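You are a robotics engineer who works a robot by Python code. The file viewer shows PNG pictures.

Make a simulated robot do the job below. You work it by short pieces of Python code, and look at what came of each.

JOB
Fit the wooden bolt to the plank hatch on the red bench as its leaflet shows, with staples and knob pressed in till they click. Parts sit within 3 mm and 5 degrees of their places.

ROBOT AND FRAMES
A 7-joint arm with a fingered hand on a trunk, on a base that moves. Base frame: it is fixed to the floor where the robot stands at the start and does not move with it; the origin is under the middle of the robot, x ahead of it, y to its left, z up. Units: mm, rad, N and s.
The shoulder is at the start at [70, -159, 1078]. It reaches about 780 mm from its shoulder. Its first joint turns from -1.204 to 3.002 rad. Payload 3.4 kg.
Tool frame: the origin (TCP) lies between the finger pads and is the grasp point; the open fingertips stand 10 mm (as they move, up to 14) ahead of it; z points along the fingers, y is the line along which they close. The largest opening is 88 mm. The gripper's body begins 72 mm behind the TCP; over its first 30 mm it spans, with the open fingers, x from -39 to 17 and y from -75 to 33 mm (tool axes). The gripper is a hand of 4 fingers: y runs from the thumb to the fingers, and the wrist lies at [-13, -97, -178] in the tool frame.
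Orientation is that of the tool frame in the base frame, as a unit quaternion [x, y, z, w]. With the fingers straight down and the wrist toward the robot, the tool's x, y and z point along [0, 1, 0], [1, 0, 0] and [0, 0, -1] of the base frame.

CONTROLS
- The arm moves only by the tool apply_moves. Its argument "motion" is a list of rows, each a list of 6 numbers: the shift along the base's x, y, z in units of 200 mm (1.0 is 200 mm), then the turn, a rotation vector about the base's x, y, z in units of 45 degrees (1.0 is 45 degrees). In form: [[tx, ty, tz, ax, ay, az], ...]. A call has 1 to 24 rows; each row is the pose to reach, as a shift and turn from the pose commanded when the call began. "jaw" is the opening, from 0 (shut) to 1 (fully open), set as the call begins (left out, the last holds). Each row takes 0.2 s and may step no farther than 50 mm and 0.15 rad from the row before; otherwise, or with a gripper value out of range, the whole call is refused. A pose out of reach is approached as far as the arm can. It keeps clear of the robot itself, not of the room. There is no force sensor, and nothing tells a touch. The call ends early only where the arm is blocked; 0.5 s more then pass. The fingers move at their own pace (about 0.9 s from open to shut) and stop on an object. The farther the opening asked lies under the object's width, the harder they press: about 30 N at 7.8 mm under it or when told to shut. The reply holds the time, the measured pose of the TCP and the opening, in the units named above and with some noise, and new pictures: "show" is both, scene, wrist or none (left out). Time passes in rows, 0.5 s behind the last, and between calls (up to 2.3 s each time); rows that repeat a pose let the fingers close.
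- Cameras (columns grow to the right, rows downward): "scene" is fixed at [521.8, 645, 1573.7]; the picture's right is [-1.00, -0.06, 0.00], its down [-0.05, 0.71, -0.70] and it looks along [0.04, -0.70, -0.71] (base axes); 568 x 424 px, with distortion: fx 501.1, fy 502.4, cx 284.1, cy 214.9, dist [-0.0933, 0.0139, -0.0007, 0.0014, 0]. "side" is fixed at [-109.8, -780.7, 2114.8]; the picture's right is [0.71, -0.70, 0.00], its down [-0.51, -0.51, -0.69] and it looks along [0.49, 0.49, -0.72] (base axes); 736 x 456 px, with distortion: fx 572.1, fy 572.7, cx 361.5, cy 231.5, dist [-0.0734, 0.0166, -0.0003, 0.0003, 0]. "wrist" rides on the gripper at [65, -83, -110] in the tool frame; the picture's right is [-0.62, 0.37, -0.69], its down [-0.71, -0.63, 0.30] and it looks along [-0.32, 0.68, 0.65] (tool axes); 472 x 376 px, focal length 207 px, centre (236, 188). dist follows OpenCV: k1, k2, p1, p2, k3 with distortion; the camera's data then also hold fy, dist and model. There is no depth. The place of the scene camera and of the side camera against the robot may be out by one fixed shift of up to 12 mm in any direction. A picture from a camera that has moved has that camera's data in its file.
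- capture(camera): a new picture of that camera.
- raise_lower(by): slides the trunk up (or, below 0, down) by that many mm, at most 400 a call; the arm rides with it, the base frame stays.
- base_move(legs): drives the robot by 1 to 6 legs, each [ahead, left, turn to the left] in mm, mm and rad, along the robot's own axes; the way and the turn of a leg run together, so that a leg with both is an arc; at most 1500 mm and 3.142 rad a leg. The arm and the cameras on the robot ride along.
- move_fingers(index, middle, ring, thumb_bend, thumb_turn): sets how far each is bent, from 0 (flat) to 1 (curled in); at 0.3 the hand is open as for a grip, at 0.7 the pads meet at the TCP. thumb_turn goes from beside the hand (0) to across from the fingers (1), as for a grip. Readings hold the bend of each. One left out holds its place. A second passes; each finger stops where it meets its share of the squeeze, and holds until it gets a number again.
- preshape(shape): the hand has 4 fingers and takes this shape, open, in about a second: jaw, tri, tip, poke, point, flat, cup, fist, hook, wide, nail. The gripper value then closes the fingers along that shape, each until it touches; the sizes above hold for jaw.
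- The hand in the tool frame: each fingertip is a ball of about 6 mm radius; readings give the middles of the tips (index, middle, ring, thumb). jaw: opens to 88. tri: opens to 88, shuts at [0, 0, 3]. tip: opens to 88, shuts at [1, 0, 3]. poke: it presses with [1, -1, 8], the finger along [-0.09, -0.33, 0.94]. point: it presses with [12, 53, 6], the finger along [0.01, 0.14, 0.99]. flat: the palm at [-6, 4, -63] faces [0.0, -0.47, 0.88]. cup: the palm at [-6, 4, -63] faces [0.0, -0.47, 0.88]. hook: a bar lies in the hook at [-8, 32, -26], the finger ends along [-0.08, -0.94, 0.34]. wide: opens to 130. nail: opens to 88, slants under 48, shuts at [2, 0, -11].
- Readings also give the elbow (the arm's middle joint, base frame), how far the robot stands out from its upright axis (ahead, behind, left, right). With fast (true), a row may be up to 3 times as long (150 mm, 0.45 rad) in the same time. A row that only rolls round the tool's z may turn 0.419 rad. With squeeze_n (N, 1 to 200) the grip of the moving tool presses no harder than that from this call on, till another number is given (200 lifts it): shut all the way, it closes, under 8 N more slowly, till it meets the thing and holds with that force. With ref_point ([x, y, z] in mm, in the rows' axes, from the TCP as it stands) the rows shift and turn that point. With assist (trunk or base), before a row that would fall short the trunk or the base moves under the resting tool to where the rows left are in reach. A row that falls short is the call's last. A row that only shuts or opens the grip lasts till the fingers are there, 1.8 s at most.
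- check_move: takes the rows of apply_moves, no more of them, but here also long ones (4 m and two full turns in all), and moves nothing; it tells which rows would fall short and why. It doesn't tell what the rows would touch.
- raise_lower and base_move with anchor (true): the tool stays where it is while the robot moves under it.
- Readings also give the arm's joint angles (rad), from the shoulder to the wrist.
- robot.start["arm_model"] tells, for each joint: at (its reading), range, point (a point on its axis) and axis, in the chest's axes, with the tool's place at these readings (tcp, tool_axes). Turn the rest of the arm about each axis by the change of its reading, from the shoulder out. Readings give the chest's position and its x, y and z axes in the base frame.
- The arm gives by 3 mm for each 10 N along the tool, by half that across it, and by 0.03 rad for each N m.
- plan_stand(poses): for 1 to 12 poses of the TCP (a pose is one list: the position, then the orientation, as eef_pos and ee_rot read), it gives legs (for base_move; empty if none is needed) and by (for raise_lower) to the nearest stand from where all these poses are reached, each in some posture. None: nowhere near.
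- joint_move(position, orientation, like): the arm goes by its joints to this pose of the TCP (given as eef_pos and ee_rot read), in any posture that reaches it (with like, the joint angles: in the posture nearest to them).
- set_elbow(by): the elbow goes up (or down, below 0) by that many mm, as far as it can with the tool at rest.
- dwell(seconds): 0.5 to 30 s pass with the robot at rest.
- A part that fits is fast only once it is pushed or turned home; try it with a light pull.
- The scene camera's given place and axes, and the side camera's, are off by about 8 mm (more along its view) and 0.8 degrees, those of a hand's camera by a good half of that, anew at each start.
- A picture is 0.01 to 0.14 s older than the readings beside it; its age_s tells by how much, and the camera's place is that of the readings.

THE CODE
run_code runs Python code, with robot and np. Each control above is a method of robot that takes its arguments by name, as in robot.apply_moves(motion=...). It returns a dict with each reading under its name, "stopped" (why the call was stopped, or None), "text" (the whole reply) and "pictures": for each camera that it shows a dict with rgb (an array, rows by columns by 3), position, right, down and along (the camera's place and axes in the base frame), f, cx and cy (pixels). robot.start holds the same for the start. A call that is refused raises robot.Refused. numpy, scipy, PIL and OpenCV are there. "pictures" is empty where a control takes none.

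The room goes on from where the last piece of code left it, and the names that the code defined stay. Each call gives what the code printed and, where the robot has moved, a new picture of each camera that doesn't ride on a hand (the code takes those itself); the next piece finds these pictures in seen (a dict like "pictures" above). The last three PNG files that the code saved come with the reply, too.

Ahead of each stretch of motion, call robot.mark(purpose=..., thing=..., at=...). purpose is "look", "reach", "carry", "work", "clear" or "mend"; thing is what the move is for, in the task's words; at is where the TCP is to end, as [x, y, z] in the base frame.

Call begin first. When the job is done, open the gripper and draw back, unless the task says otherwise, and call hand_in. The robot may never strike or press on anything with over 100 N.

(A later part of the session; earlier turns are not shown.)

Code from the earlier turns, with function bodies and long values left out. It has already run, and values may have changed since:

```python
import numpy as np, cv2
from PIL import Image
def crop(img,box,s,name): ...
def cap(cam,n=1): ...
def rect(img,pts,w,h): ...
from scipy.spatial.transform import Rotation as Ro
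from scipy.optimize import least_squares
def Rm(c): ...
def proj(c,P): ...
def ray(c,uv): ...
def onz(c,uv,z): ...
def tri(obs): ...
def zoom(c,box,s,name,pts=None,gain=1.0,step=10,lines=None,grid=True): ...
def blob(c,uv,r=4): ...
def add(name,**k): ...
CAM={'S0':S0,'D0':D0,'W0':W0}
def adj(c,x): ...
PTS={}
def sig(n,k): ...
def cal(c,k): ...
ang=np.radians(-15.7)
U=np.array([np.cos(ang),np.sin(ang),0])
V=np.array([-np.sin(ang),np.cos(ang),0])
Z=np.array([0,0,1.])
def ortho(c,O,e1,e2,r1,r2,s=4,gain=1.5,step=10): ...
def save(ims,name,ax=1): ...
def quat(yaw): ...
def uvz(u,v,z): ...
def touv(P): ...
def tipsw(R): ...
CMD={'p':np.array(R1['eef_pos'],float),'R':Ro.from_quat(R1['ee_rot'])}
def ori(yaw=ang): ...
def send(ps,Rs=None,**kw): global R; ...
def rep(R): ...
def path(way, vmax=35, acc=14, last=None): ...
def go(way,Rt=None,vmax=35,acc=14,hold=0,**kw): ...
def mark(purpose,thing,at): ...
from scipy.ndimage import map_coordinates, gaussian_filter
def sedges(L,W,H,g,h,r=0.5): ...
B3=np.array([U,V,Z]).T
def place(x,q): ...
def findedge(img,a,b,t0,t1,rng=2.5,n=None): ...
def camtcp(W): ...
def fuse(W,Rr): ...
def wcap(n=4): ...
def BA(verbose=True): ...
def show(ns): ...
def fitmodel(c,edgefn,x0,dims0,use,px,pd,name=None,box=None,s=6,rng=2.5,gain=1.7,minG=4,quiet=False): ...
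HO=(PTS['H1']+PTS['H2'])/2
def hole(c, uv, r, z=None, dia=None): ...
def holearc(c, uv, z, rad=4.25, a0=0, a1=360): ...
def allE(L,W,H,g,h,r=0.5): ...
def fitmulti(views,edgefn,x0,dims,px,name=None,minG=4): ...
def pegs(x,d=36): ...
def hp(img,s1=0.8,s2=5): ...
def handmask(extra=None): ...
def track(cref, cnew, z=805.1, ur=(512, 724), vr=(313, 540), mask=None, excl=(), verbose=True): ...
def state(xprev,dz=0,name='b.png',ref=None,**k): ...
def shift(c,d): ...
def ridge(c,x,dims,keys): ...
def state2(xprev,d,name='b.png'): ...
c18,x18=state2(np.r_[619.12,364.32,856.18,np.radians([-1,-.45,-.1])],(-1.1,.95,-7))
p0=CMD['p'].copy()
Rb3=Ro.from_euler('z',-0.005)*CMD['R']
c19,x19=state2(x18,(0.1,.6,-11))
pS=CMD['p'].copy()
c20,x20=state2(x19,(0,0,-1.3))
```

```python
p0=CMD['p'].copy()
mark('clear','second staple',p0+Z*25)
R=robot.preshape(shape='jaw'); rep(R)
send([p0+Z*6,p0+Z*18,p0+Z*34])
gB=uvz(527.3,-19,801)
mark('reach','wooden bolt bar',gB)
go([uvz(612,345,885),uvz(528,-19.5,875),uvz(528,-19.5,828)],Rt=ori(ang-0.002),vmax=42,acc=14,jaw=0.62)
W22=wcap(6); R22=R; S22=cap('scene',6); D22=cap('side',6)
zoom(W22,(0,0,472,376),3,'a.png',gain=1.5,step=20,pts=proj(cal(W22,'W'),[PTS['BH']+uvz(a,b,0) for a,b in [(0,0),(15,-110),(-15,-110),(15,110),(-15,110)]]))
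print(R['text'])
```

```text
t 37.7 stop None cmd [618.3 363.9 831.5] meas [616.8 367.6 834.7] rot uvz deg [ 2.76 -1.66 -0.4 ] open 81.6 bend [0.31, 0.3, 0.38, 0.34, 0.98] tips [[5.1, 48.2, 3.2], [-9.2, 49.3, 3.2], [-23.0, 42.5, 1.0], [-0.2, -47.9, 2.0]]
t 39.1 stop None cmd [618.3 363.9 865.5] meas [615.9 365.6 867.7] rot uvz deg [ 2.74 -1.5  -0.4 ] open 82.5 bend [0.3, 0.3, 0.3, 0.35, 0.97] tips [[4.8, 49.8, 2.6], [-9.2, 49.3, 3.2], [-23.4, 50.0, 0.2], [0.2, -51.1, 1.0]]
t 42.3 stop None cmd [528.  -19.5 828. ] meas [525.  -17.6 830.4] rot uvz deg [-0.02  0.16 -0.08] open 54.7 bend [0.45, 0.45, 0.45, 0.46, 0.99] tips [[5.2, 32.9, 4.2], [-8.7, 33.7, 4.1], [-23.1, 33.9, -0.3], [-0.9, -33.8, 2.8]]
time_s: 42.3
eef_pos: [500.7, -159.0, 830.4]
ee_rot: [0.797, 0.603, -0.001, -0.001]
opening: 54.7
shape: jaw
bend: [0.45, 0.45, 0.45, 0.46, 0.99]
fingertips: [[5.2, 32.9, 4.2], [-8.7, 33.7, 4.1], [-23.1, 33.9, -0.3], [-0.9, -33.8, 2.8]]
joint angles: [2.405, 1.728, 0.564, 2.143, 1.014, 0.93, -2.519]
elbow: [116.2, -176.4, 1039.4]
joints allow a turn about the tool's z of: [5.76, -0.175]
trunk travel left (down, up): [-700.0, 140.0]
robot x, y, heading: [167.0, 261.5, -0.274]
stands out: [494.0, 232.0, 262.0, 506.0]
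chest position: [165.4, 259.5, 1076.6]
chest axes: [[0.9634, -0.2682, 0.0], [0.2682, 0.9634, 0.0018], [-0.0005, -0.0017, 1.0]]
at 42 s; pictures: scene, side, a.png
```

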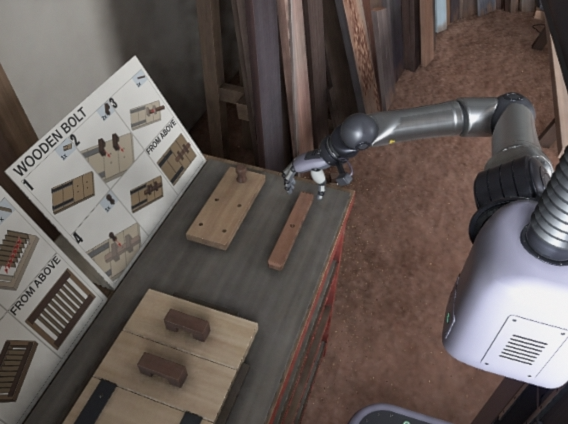

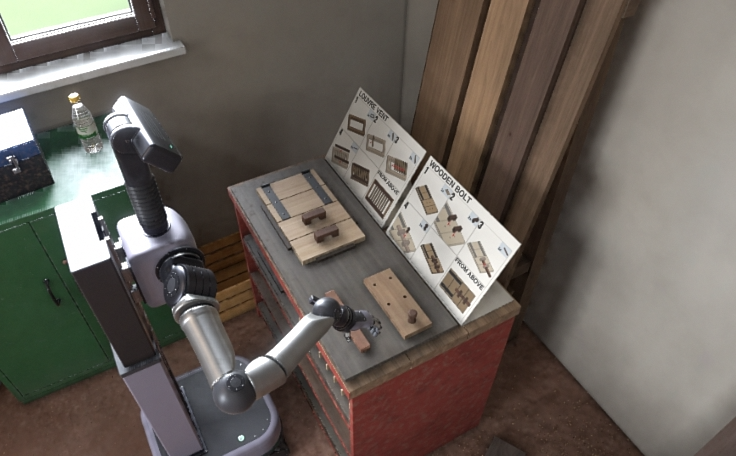

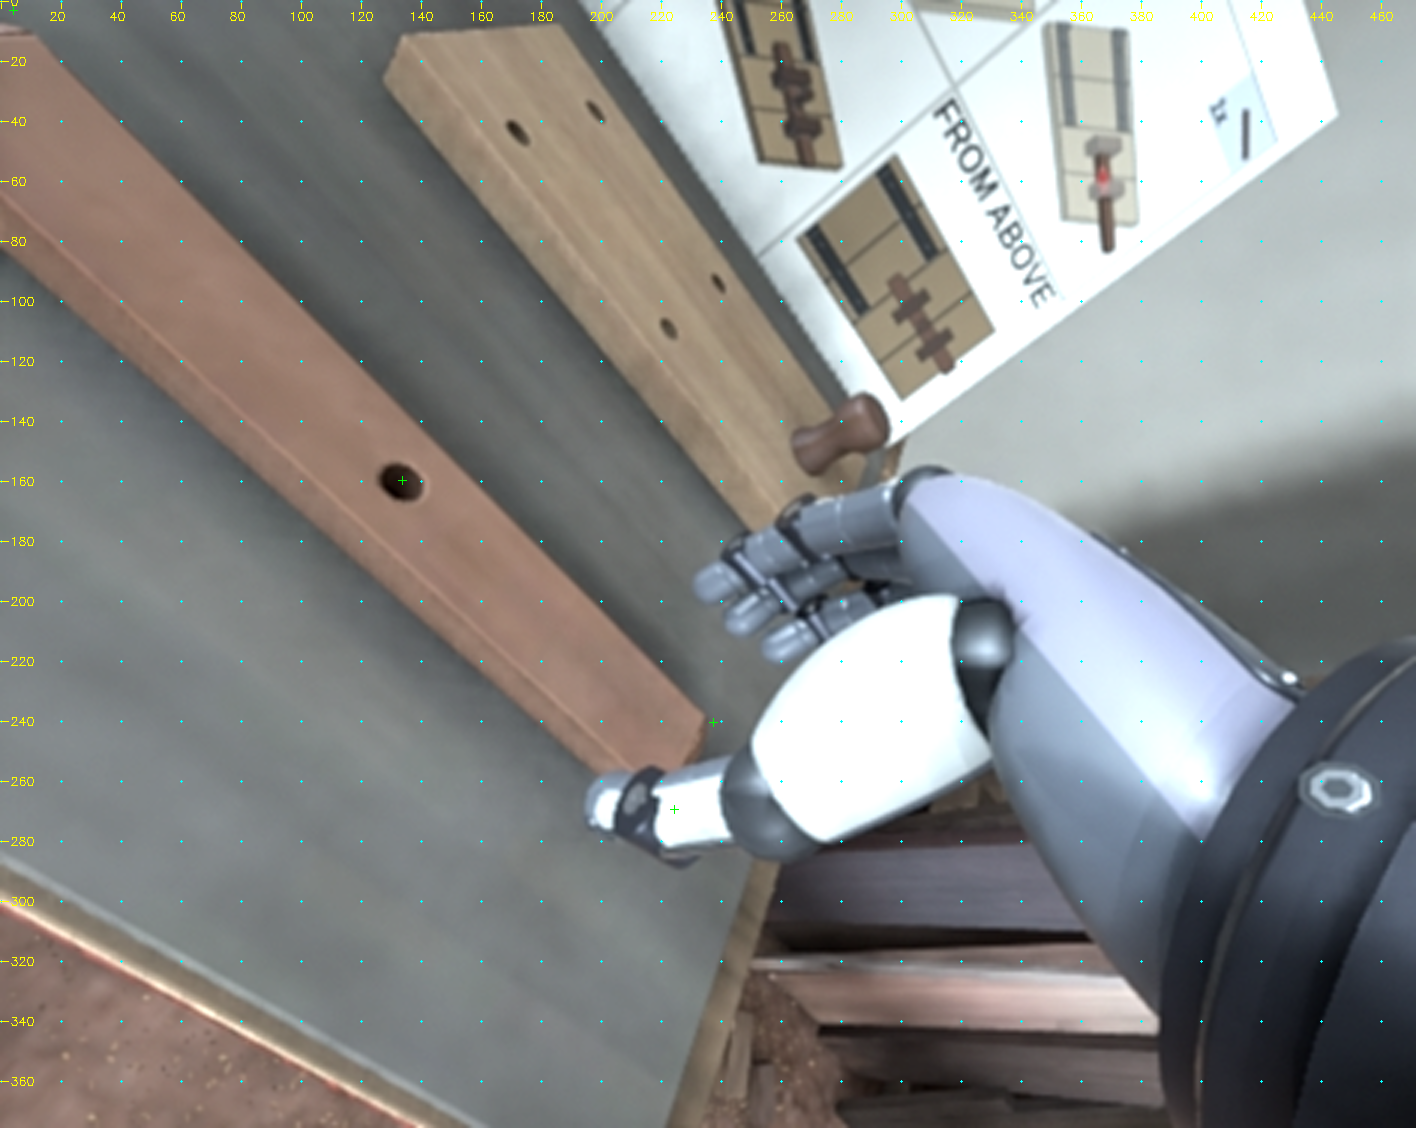

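```python
CAM['W22']=W22; c=cal(W22,'W')
add('BH',W22=hole(c,(133.3,160.3),8,801.7))
add('HA1',W22=blob(W22,(198,37),4)); add('HA2',W22=blob(W22,(172,43.7),5))
add('L1',W22=(297.3,147.3)); add('L3',W22=(445.5,37.8))
CC=BA(); show(['H1','H2','H3','H4','BH','HA1','HA2','L1','L3','Kt'])
c22=CC['W22']
L1,L3=PTS['L1'],PTS['L3']; e1=-V; e2=(L3-L1); e2-=e1*(e2@e1); e2/=np.linalg.norm(e2)
Image.fromarray(ortho(c22,L1,e1,e2,(-150,0),(15,115),9,gain=1.4,step=10)).save('a.png')
def bedges(W,H,r=0.5):
    w=W/2; k=r
    return {'tf':((w-k,-100,-k),(w-k,100,-k)),'tn':((-w+k,-100,-k),(-w+k,100,-k)),'bn':((-w+k,-100,-H+k),(-w+k,100,-H+k)),'bf':((w-k,-100,-H+k),(w-k,100,-H+k))}
i1=ortho(c22,PTS['BH'],V,U,(-125,125),(-35,25),5.5,gain=1.6)
i2=ortho(c22,PTS['BH']-U*15,V,Z,(-125,125),(-30,15),5.5,gain=1.6)
save([i1,i2],'b.png',0)
Kt=PTS['Kt']; d=Kt-c22['position']; d[2]=0; d/=np.linalg.norm(d); e=np.cross(d,Z)
ims=[]
for cc in (c22,CC['W3'],CC['W2']):
    d=Kt-cc['position']; d[2]=0; d/=np.linalg.norm(d); e=np.cross(d,Z); ims.append(ortho(cc,Kt,e,Z,(-22,22),(-52,18),10,gain=1.8,step=5))
save(ims,'c.png')
```

```text
hole uv [527.27  59.77] dia 9.41 rms 0.1
cost 37.2 191
S [13.8 -4.9  3. ] [ 0.25 -0.72  0.44] +- [2.  1.9 1.8] [0.12 0.13 0.14]
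D [-7.  -2.9  0.1] [-0.23 -0.45 -0.07] +- [5.4 5.1 4.3] [0.18 0.19 0.15]
W [ 0.2 -1.1 -2.6] [ 0.12 -0.12 -0.14] +- [0.6 0.6 1.2] [0.11 0.14 0.12]
W0 [ 0.13 -0.09  0.3 ] [ 0.02 -0.08  0.14]
W1 [0.03 0.12 0.1 ] [-0.04  0.05  0.03]
W2 [ 0.24 -0.16  0.24] [-0.01 -0.04  0.01]
W3 [ 0.2   0.72 -0.37] [-0.05  0.05 -0.02]
W5 [-0.82  0.36 -0.44] [ 0.05  0.06 -0.03]
W6 [ 0.07 -0.53 -0.06] [ 0.02 -0.03 -0.01]
W22 [ 0.08 -0.22  0.26] [ 0.03 -0.03 -0.12]
H1 [646.1 364.4 805.4] {'S0': (-0.0, 0.1), 'D0': (0.1, 0.0), 'W0': (-0.0, -0.0), 'W1': (0.0, 0.1)}
H2 [591.9 364.3 805.4] {'S0': (0.1, -0.0), 'D0': (0.1, 0.1), 'W0': (-0.0, 0.0), 'W1': (-0.0, -0.0), 'W6': (-0.1, -0.0)}
H3 [646.1 454.  805.2] {'S0': (-0.0, 0.0), 'D0': (0.0, -0.1), 'W0': (0.0, -0.0), 'W1': (-0.1, -0.1), 'W6': (0.1, 0.1)}
H4 [592.2 454.1 805.3] {'S0': (-0.0, -0.0), 'D0': (0.0, 0.1), 'W0': (0.0, -0.0), 'W1': (-0.1, -0.0), 'W6': (-0.0, 0.0)}
BH [528.   59.8 801.4] {'S0': (0.1, -0.2), 'D0': (0.1, 0.0), 'W1': (-0.0, -0.2), 'W22': (-0.1, 0.0)}
HA1 [710.7 124.4 802.9] {'W5': (0.1, 0.1), 'S5': (-0.0, 0.2), 'D5': (0.1, 0.0), 'W22': (-0.0, -0.1)}
HA2 [656.5 124.8 803.1] {'W5': (-0.2, -0.0), 'S5': (0.0, 0.2), 'D5': (0.0, 0.0), 'W22': (0.2, 0.0)}
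L1 [ 807.7 -101.5  782.7] {'S0': (-0.1, -2.5), 'D0': (-0.1, -1.7), 'W22': (-1.6, 1.0)}
L3 [ 958.6 -103.7 1033.9] {'S0': (-0.4, -0.0), 'D0': (-0.3, 0.3), 'W22': (0.1, 0.1)}
Kt [681.9 -34.6 839.1] {'S0': (0.2, 0.2), 'D0': (-0.2, 0.3), 'W1': (-0.1, 0.2), 'W2': (0.1, -0.2), 'W3': (0.1, -0.1)}
at 42 s; pictures: a.png, b.png, c.png
```

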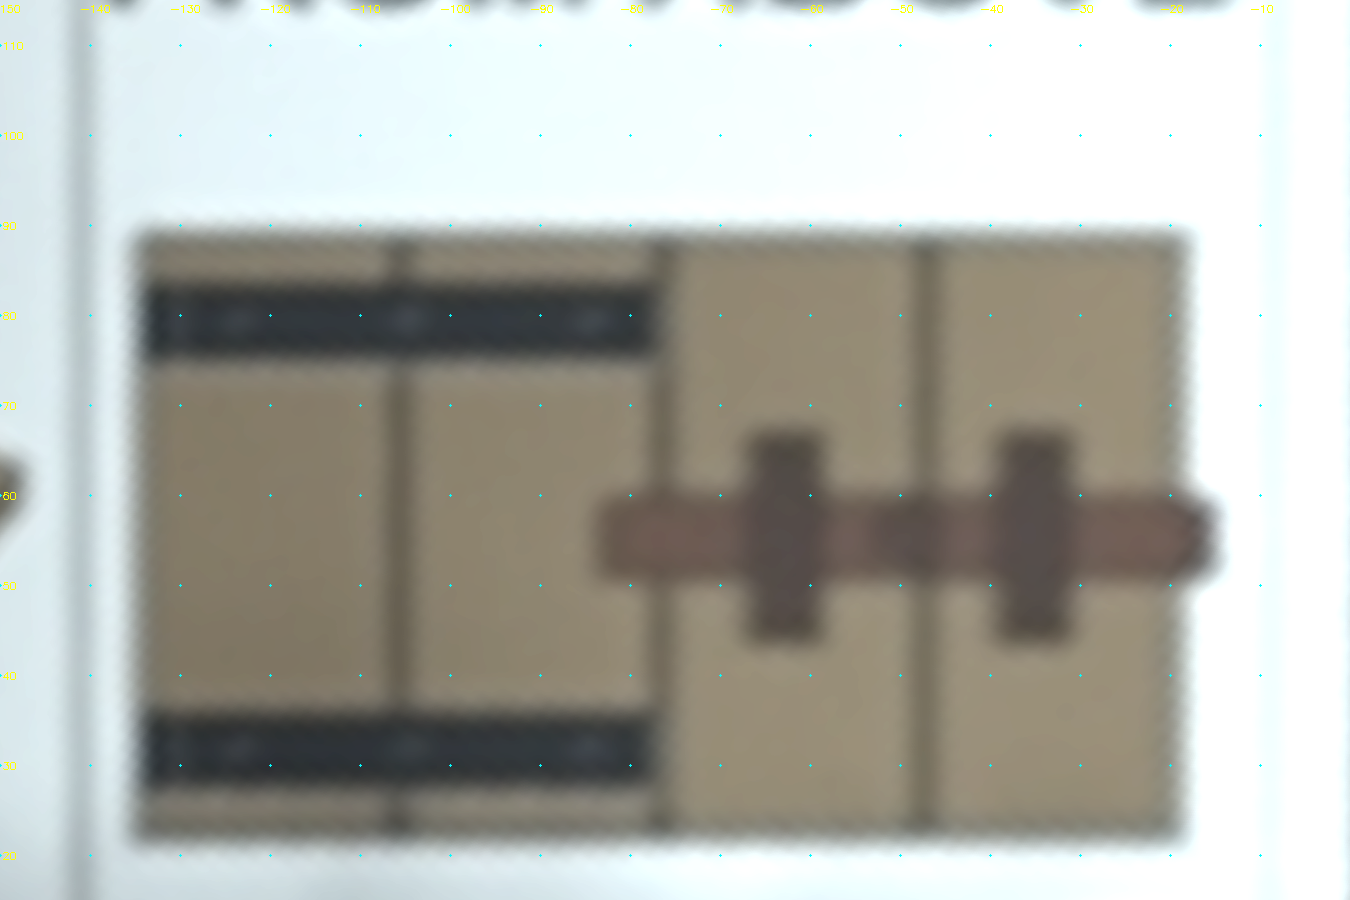

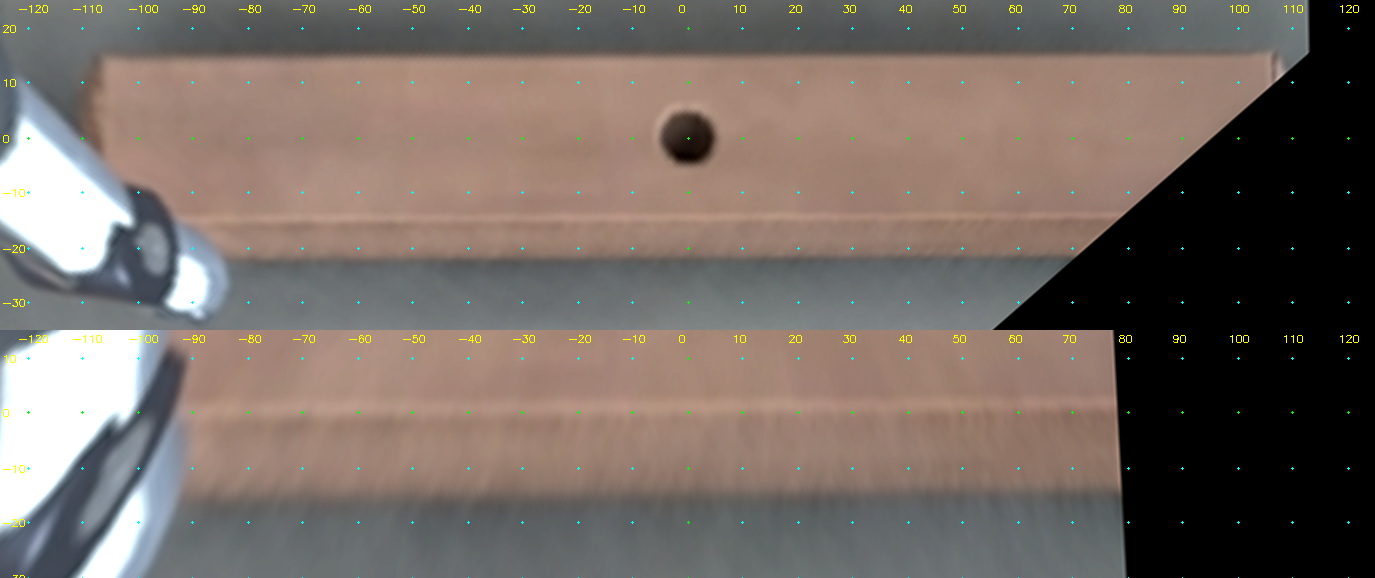

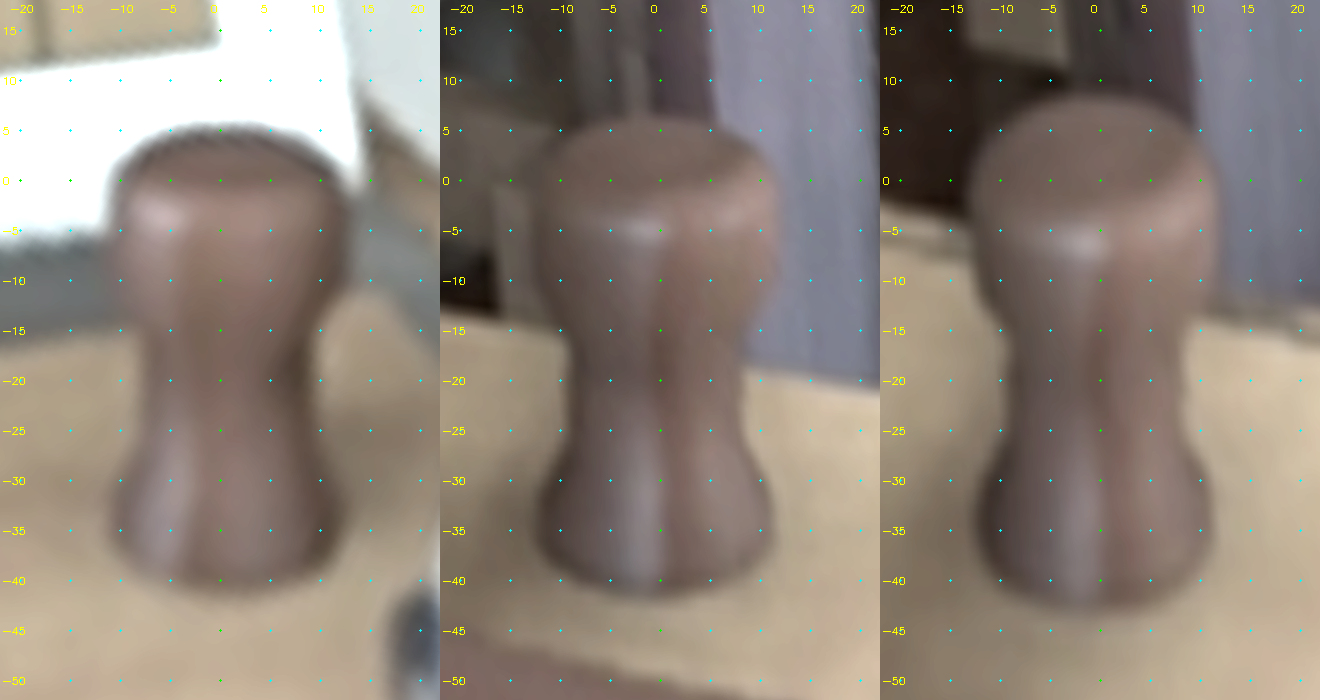

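```python
t22=touv(W22['tcp'])+[0.08,-0.22,0.26]; print(t22)
d=np.array([528.0,-19.2,798.9])-t22; print(d)
p0=CMD['p'].copy()
go([p0+uvz(d[0],d[1],d[2]*0.4),p0+uvz(*d)],vmax=12,acc=8,jaw=0.52)
W23=wcap(6); c23=cal(W23,'W')
print('tcp',touv(W23['tcp']))
hole(c23,proj(c23,PTS['BH'])[0],9,801.4)
BD=[30.0,15.7]
useB={'tf':(0.15,.9),'bn':(0.3,.8)}
xb=fitmodel(c23,bedges,np.r_[528,59.8,801.4,0,0,0],BD,useB,[3,.1,3,.003,.003,.03],[.01,.01],'a.png',(0,0,320,320),4)
xb22=fitmodel(c22,bedges,np.r_[528,59.8,801.4,0,0,0],BD,{'tf':(0,1),'bn':(0.15,.8)},[3,.1,.2,.003,.003,.03],[.5,.5])
```

```text
[525.40087805 -17.67588555 830.1978061 ]
[  2.59912195  -1.52411445 -31.2978061 ]
t 43.5 stop None cmd [530.6 -21.  796.7] meas [528.7 -20.2 798.6] rot uvz deg [-0.02  0.16 -0.08] open 45.3 bend [0.49, 0.5, 0.49, 0.5, 1.0] tips [[4.8, 29.0, 4.4], [-9.9, 28.9, 3.2], [-22.2, 30.0, -0.3], [-0.1, -28.3, 2.9]]
tcp [528.54549051 -20.15419754 797.83524843]
  hole uv [527.98  58.77] dia 9.55 rms 0.09
fit uvz [527.27  59.8  802.86] rot deg [-0.06 -0.   -0.05] dims [30.  15.7]
{'tf': (64, 0.0, 0.08), 'bn': (49, 0.01, 0.21)}
fit uvz [528.33  59.8  801.43] rot deg [-0.02 -0.   -0.16] dims [30.59 15.97]
{'tf': (74, 0.01, 0.08), 'bn': (52, -0.01, 0.1)}
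at 43 s; pictures: scene, side, a.png
```

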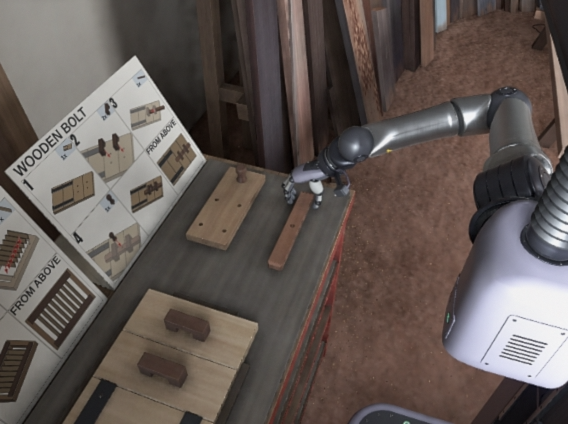

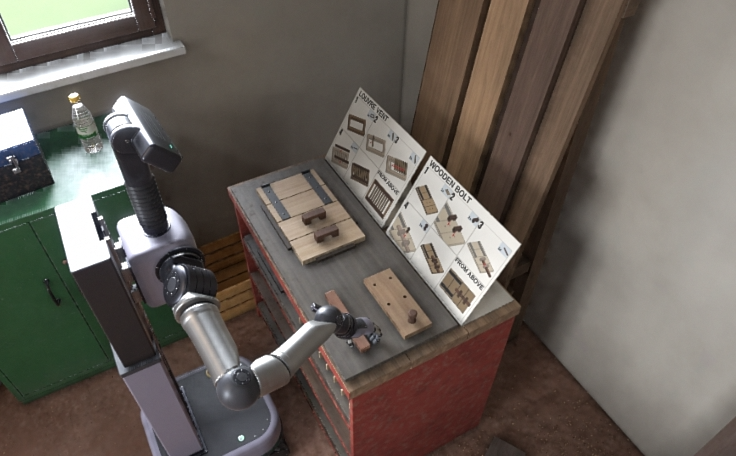

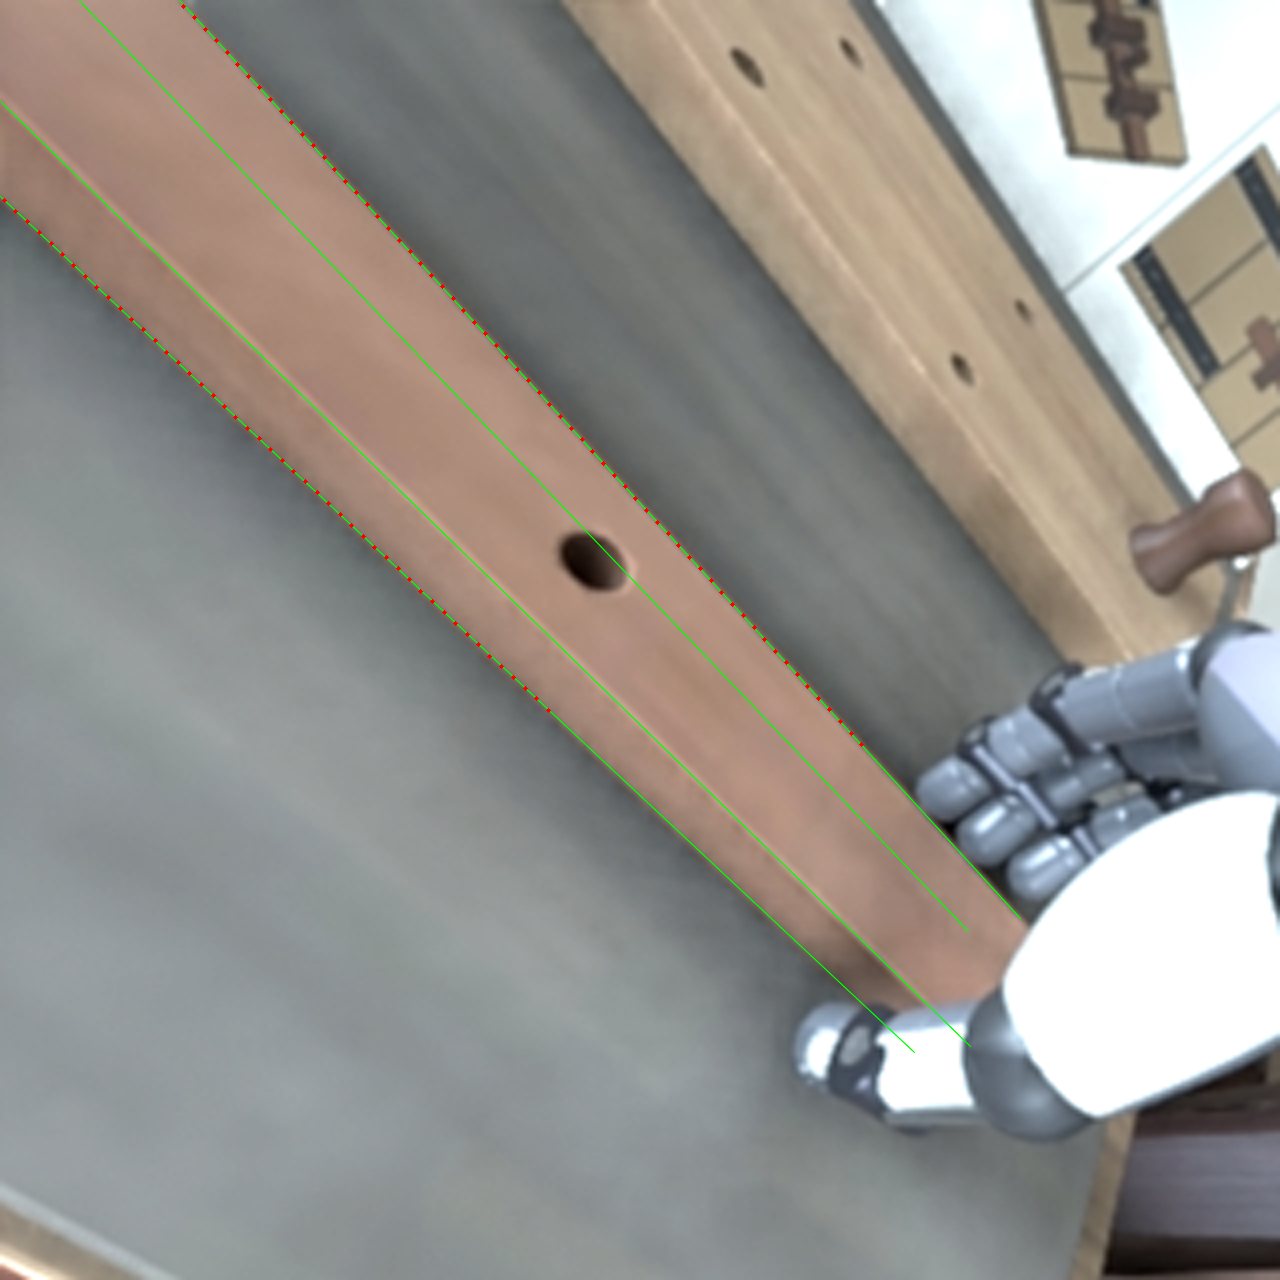

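```python
BD=[30.6,16.0]
send([CMD['p']],jaw=0.0)
W24=wcap(4)
xb24=fitmodel(cal(W24,'W'),bedges,np.r_[528,59.8,801.4,0,0,0],BD,useB,[3,.1,3,.003,.003,.05],[.01,.01],rng=5)
mark('carry','wooden bolt bar',uvz(619,330,818))
p0=CMD['p'].copy()
send([p0+Z*d for d in (0.5,3,9,18,29,38,43)])
W25=wcap(6); S25=cap('scene',6); D25=cap('side',6)
zoom(W25,(0,0,320,320),4,'a.png',gain=1.5,step=20)
zoom(S25,(255,140,365,285),8,'b.png',gain=1.5)
zoom(D25,(310,275,395,360),12,'c.png',gain=1.2)
```

```text
t 44.9 stop None cmd [530.6 -21.  796.7] meas [528.6 -20.2 798.4] rot uvz deg [-0.02  0.16 -0.08] open 25.0 bend [0.6, 0.6, 0.6, 0.58, 1.0] tips [[4.9, 17.5, 2.6], [-8.3, 18.4, 3.1], [-22.9, 16.9, 0.2], [1.6, -19.7, 1.7]]
fit uvz [524.56  59.8  809.05] rot deg [-0.   -0.01 -1.77] dims [30.6 16. ]
{'tf': (63, 0.01, 0.11), 'bn': (22, -0.03, 0.58)}
t 46.7 stop None cmd [530.6 -21.  839.7] meas [529.8 -19.8 840.8] rot uvz deg [-0.02  0.16 -0.08] open 21.1 bend [0.59, 0.6, 0.61, 0.57, 1.0] tips [[4.0, 18.3, 3.4], [-10.3, 17.4, 2.1], [-24.0, 16.0, -0.5], [1.6, -19.7, 1.7]]
at 47 s; pictures: scene, side, a.png, b.png, c.png
```

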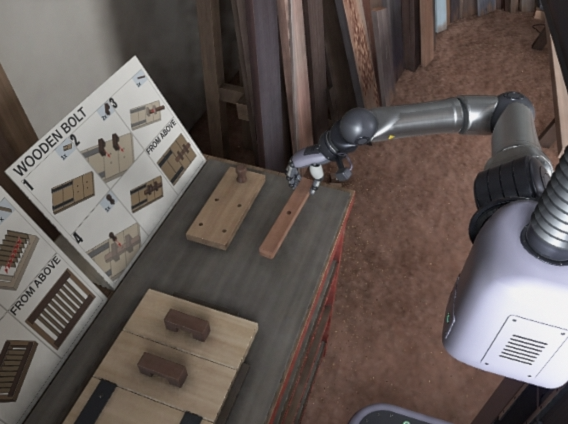

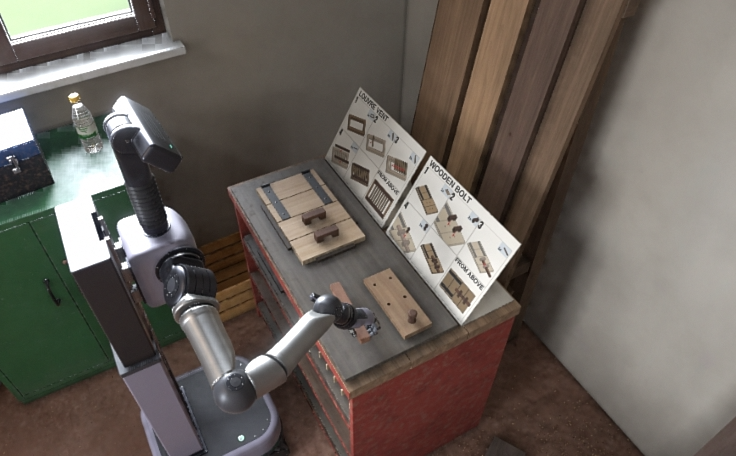

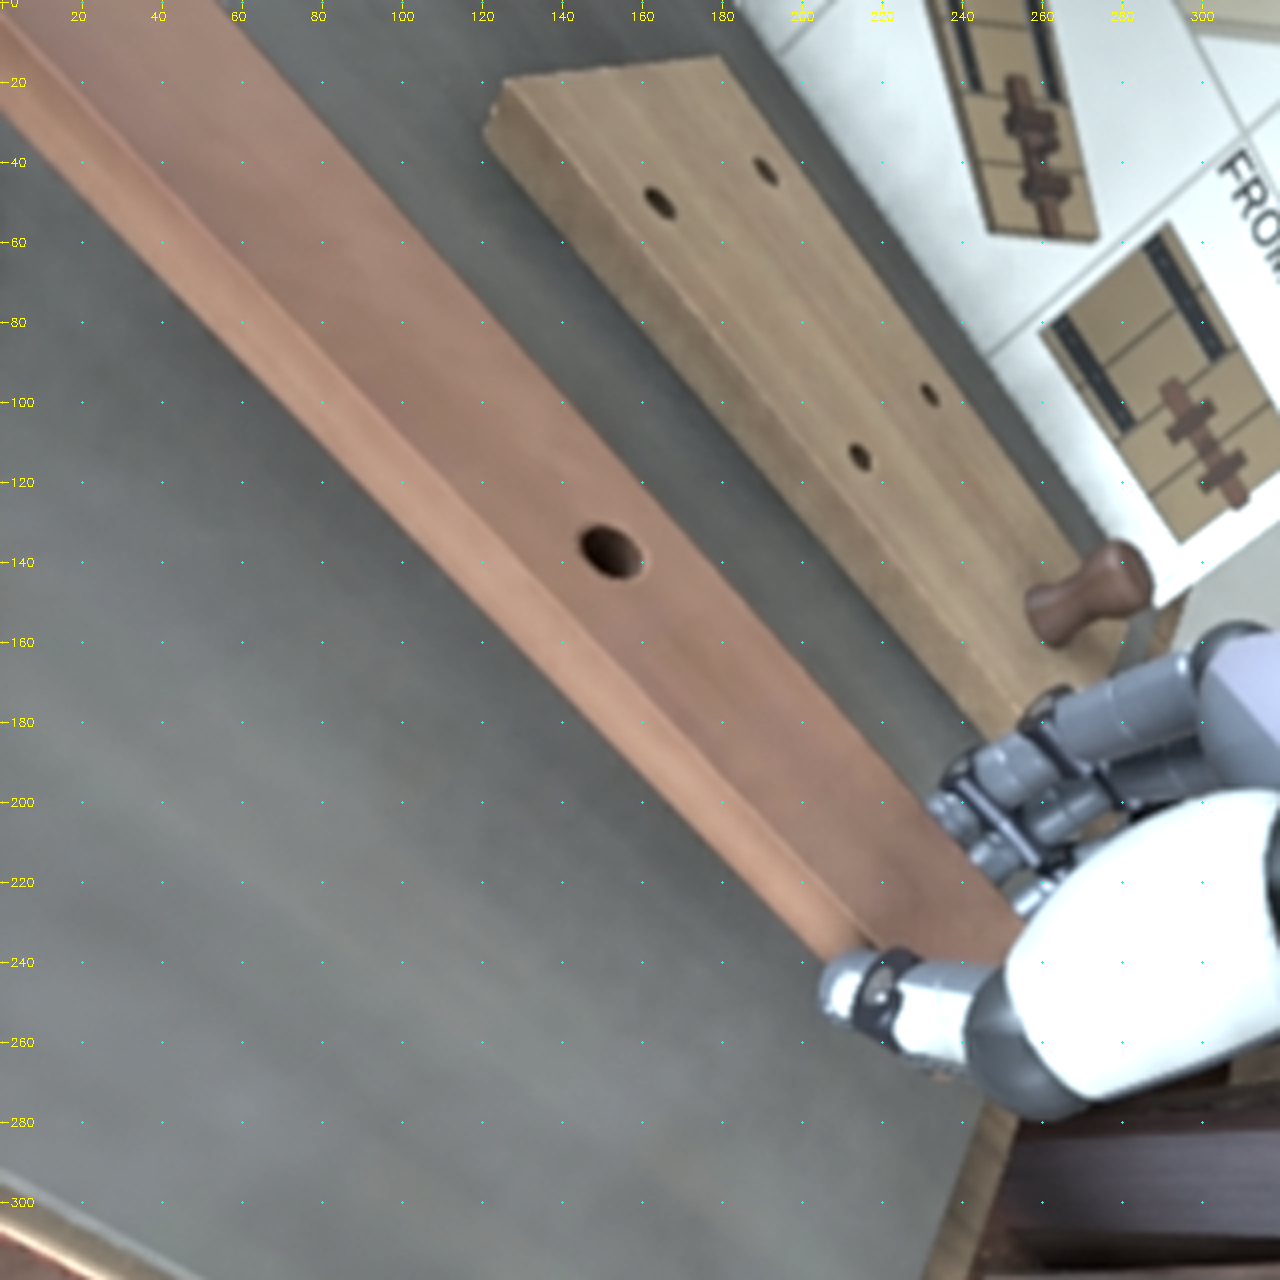

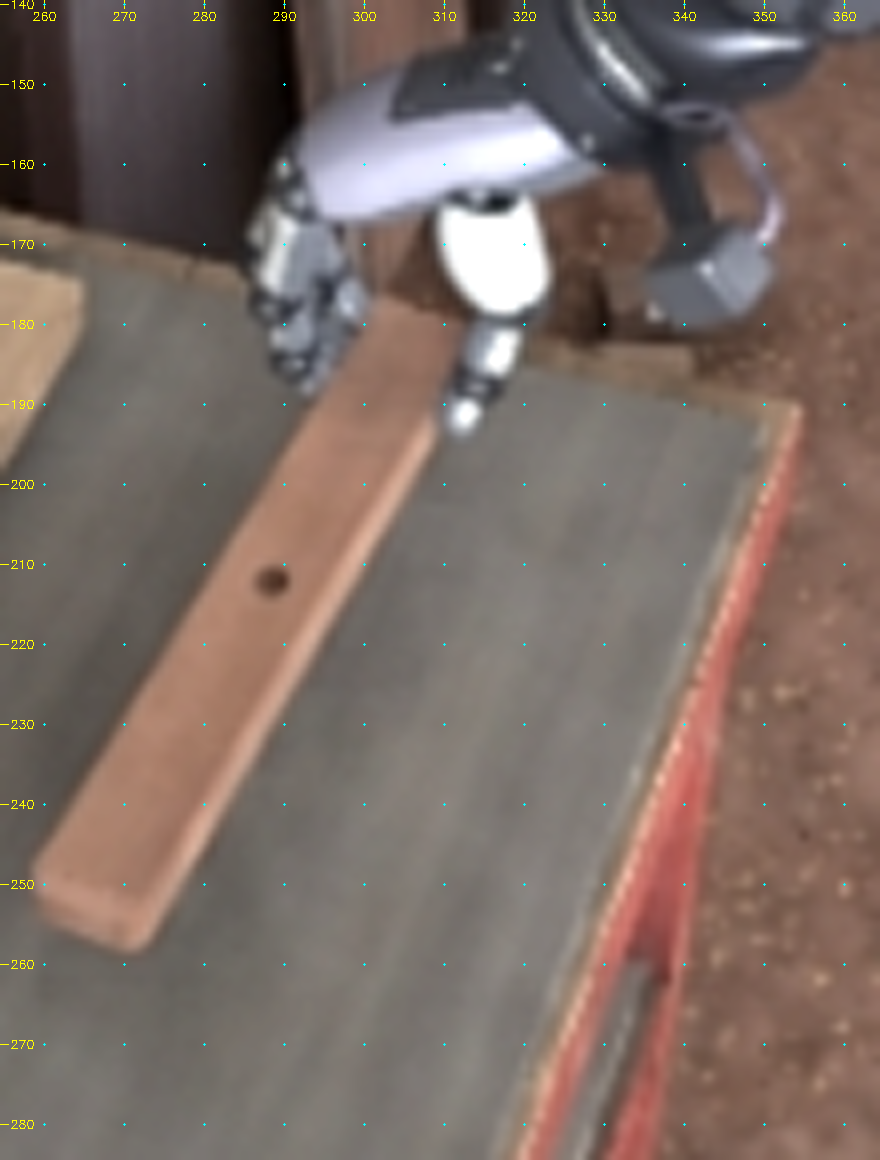

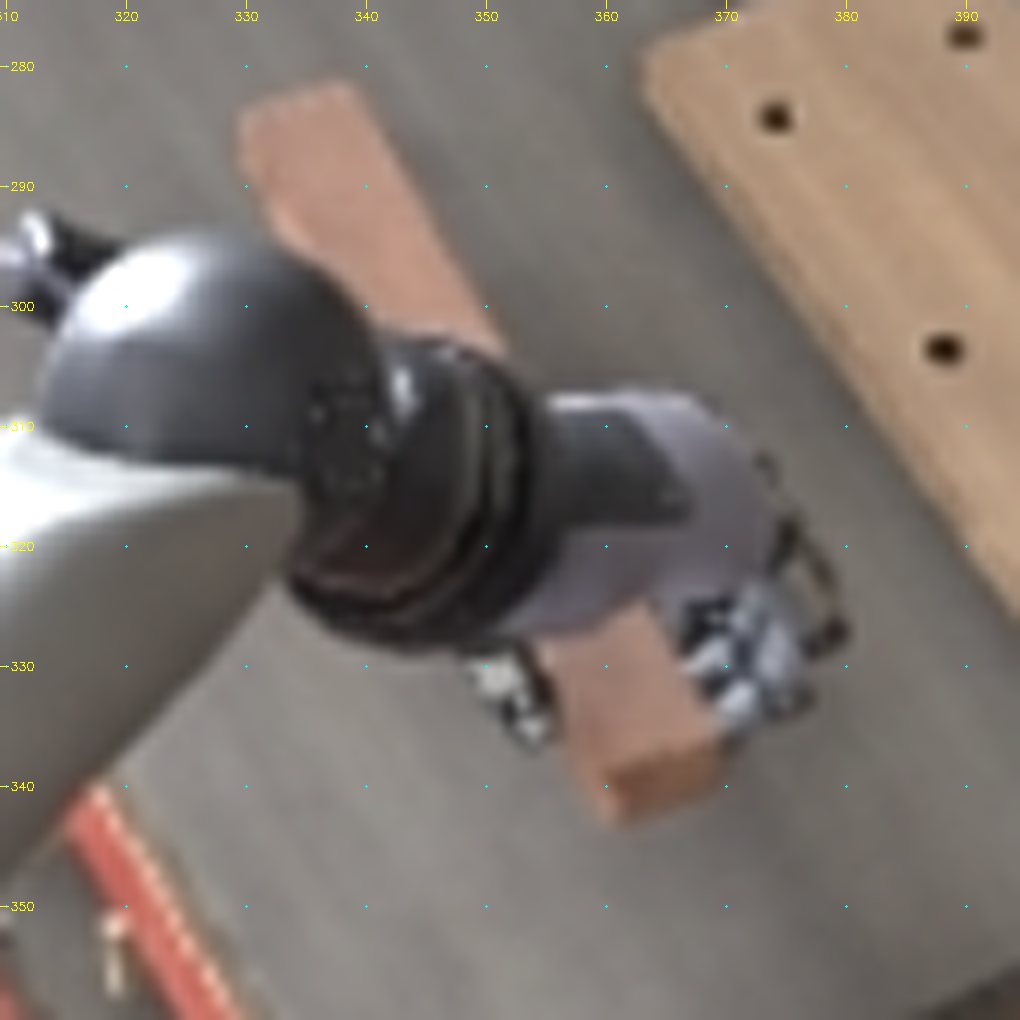

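```python
def ridgepts(c,a,b,t0,t1,rng=3):
    g=c['rgb'].astype(float).mean(2); d=(b-a)/np.linalg.norm(b-a); n=np.array([-d[1],d[0]]); s=np.arange(-rng-1.5,rng+1.51,.1); out=[]
    L=np.linalg.norm(b-a)
    for t in np.arange(t0,t1,10/L):
        p=a+(b-a)*t
        if not(6<p[0]<c['rgb'].shape[1]-6 and 6<p[1]<c['rgb'].shape[0]-6): continue
        pr=np.mean([map_coordinates(g,(p+o*d+s[:,None]*n)[:,::-1].T,order=3,prefilter=False) for o in range(-4,5)],0)
        h=2*pr[15:-15]-pr[:-30]-pr[30:]; i=np.argmax(h)
        if 0<i<len(h)-1: out.append(p+s[15+i]*n)
    return out
def fitbar(views,x0,px,holes=(),name=None,rng=3,quiet=False):
    # views: (cam, {edge:(v0,v1)} in bar coordinates, box, sigma); edge 'tnR' is the bright ridge
    E=bedges(*BD); x=np.array(x0,float); xp=x.copy(); sg=np.array(px,float)
    seg=lambda k,v0,v1:[(E[k[:2]][0][0],v0,E[k[:2]][0][2]),(E[k[:2]][0][0],v1,E[k[:2]][0][2])]
    for it in range(5):
        M=[]
        for vi,(c,use,box,sp) in enumerate(views):
            img=c['rgb'].astype(float); Hh,Ww=img.shape[:2]
            for k,(v0,v1) in use.items():
                vs=np.linspace(v0,v1,max(2,int((v1-v0)/25)+1))
                for va,vb in zip(vs[:-1],vs[1:]):
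                    a,b=proj(c,place(x,seg(k,va,vb))); r_=(rng if c['f']<300 else min(rng,2.0)) if it<3 else 1.5
                    ps=ridgepts(c,a,b,0,1,r_) if k.endswith('R') else [p for p,g in findedge(img,a,b,0,1,r_) if g>4]
                    M+=[(vi,k,va,vb,p) for p in ps if 4<p[0]<Ww-4 and 4<p[1]<Hh-4]
        def raw(x):
            ab={}; r=[]
            for vi,k,va,vb,p in M:
                key=(vi,k,va)
                if key not in ab: ab[key]=proj(views[vi][0],place(x,seg(k,va,vb)))
                a,b=ab[key]; d=(b-a)/np.linalg.norm(b-a); r.append(d[0]*(p-a)[1]-d[1]*(p-a)[0])
            return np.array(r)
        w=np.array([views[m[0]][3] for m in M])
        hr=lambda x:np.concatenate([(proj(c,place(x,[(0,0,0)]))[0]-uv)/s for c,uv,s in holes]) if holes else np.zeros(0)
        def f(x):
            r=raw(x)/w; return np.r_[np.sign(r)*np.sqrt(2*(np.sqrt(1+r*r)-1)),hr(x),(x-xp)/sg]
        so=least_squares(f,x,x_scale=sg); x=so.x
    res={}
    for m,r in zip(M,raw(x)): res.setdefault(m[:2],[]).append(r)
    print('bar uvz',x[:3].round(2),'rot deg',np.degrees(x[3:6]).round(2),'tip bottom',touv(place(x,[(0,110,-16)]))[0].round(1),'rear bottom',touv(place(x,[(0,-110,-16)]))[0].round(1))
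    if not quiet: print({k:(len(v),round(float(np.mean(v)),2),round(float(np.std(v)),2)) for k,v in res.items()},hr(x).round(1))
    if name:
        ims=[]
        for vi,(c,use,box,sp) in enumerate(views):
            s=max(1,700//(box[3]-box[1])); ln=[proj(c,place(x,seg(k,-106,0))) for k in ('tf','tn','bn')]+[proj(c,place(x,seg(k,0,106))) for k in ('tf','tn','bn')]+[proj(c,place(x,[(-15,e,0),(15,e,0)])) for e in (-106,106)]
            im=zoom(c,box,s,None,gain=1.4,lines=ln,grid=False)
            for m in M:
                if m[0]==vi: p=m[4]; cv2.circle(im,(int(round((p[0]-box[0]+.5)*s-.5)),int(round((p[1]-box[1]+.5)*s-.5))),1,(255,0,0),-1)
            ims.append(np.pad(im,((0,max(0,700-im.shape[0])),(0,0),(0,0)))[:700])
        save(ims,name)
    return x
c25=cal(W25,'W'); cS=cal(S25,'S'); cD=cal(D25,'D')
hw=hole(c25,(152,137.3),8); hs=blob(S25,(288.5,212.1),3)
Ph,e=tri([(c25,hw),(cS,hs)]); print(touv(Ph),e)
tip,e=tri([(cS,(266.3,250.2)),(cD,(334.5,282.5))]); print(touv(tip),e)
dd=touv(tip-Ph); x0=np.r_[touv(Ph),np.arctan2(dd[2],dd[1]),0.13,-np.arctan2(dd[0],dd[1])]; print(x0)
vw=[(c25,{'tf':(-55,80),'bn':(-50,70),'tnR':(-50,70)},(0,0,280,280),.5),(cS,{'tf':(-55,100),'bn':(-55,100)},(250,170,325,265),.3),(cD,{'tf':(30,100),'bn':(75,100)},(322,275,375,350),.3)]
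x25=fitbar(vw,x0,[5,5,5,.1,.2,.1],[(c25,hw,.2),(cS,hs,.2)],'a.png',rng=5)
x23=fitbar([(c23,vw[0][1],(0,0,280,280),.5)],[528,59.8,801.4,0,0,0],[5,5,5,.1,.2,.1],[(c23,hole(c23,proj(c23,PTS['BH'])[0],9),.2)])
print(touv(W25['tcp']))
```

```text
[536.8323355  59.3195592 837.6348089] [array([-1.1,  0.4]), array([-0.2, -0.3])]
[546.66750258 166.52569957 831.84457285] [array([-0.5, -0.2]), array([-0.3,  0.2])]
[ 5.36832336e+02  5.93195592e+01  8.37634809e+02 -5.39578760e-02
  1.30000000e-01 -9.14846244e-02]
bar uvz [537.33  59.1  838.7 ] rot deg [-4.14  1.68 -5.27] tip bottom [546.8 167.2 814.7] rear bottom [526.8 -51.3 830.8]
{(0, 'tf'): (51, 0.02, 0.11), (0, 'bn'): (51, 0.11, 0.04), (0, 'tnR'): (25, 0.06, 0.1), (1, 'tf'): (12, -0.14, 0.08), (1, 'bn'): (12, -0.16, 0.06), (2, 'tf'): (4, -0.3, 0.12), (2, 'bn'): (2, -0.3, 0.0)} [ 1.9 -2.5 -1.9 -3.9]
bar uvz [528.82  58.95 800.98] rot deg [-0.27  0.8  -0.28] tip bottom [529.1 168.9 784.5] rear bottom [528.1 -51.1 785.5]
{(0, 'tf'): (60, 0.05, 0.07), (0, 'bn'): (57, -0.01, 0.1), (0, 'tnR'): (27, 0.11, 0.09)} [ 3.1 -3. ]
[529.47430473 -20.17517883 840.65523804]
at 47 s; pictures: a.png
```

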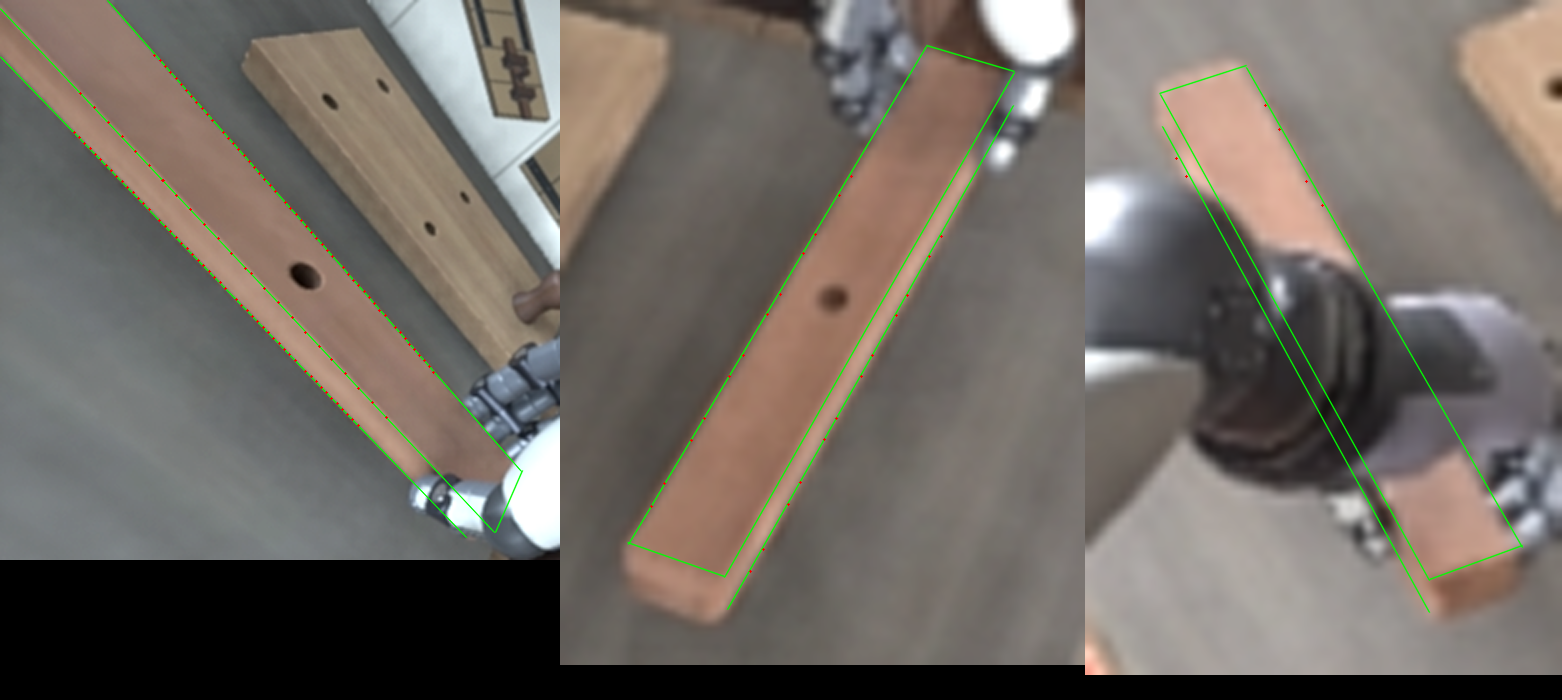

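```python
def rot_uvz(rv): return Ro.from_rotvec(B3@np.asarray(rv,float))
Rbar=rot_uvz(x25[3:6]-np.radians([-0.27,0.8,-0.12])); 
Rfix=rot_uvz(np.radians([-0.4,0,0]))*Rbar.inv()
Rins=Rfix*CMD['R']
off=Rfix.apply(uvz(*x25[:3])-W25['tcp']); print(touv(off))
tT=np.array([619.05,229.0,821.2+8])-touv(off); print('tcp target',tT)
cT=tT-[-1.2,1.3,1.6]
ps=path([uvz(545,5,856),uvz(cT[0],cT[1]-25,850),uvz(*cT)],vmax=24,acc=7); n=len(ps); print(n)
rv=Rfix.as_rotvec(); Rs=[Ro.from_rotvec(rv*min(1,(i+1)/(n*0.6)))*CMD['R'] for i in range(n)]
rows=[[float(x) for x in np.r_[(p-CMD['p'])/200,(r*CMD['R'].inv()).as_rotvec()/(np.pi/4)]] for p,r in zip(ps,Rs)]
ck=robot.check_move(motion=rows); print(ck['text'])
if ck['text'].startswith('every'):
    send(ps,Rs)
    W26=wcap(6); S26=cap('scene',6); D26=cap('side',6)
    zoom(W26,(0,0,320,320),4,'a.png',gain=1.5,step=20)
    zoom(S26,(140,190,270,395),6,'b.png',gain=1.5)
    zoom(D26,(295,205,395,305),10,'c.png',gain=1.2)
```

```text
[ 0.70346088 79.6288802   2.92096426]
tcp target [618.34653912 149.3711198  826.27903574]
12
every row is in reach
fingertips at the last pose, as now bent (base frame): [[654.0, -23.0, 823.0], [651.0, -37.0, 822.0], [647.0, -49.0, 825.0], [617.0, -19.0, 823.0]]
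t 49.4 stop None cmd [619.5 148.1 824.7] meas [620.7 150.1 825.6] rot uvz deg [ 3.32 -0.93  4.83] open 20.8 bend [0.6, 0.6, 0.6, 0.6, 1.0] tips [[4.0, 18.3, 3.4], [-10.3, 18.3, 2.8], [-23.9, 17.2, -0.2], [-0.6, -19.4, 1.3]]
at 49 s; pictures: scene, side, a.png, b.png, c.png
```

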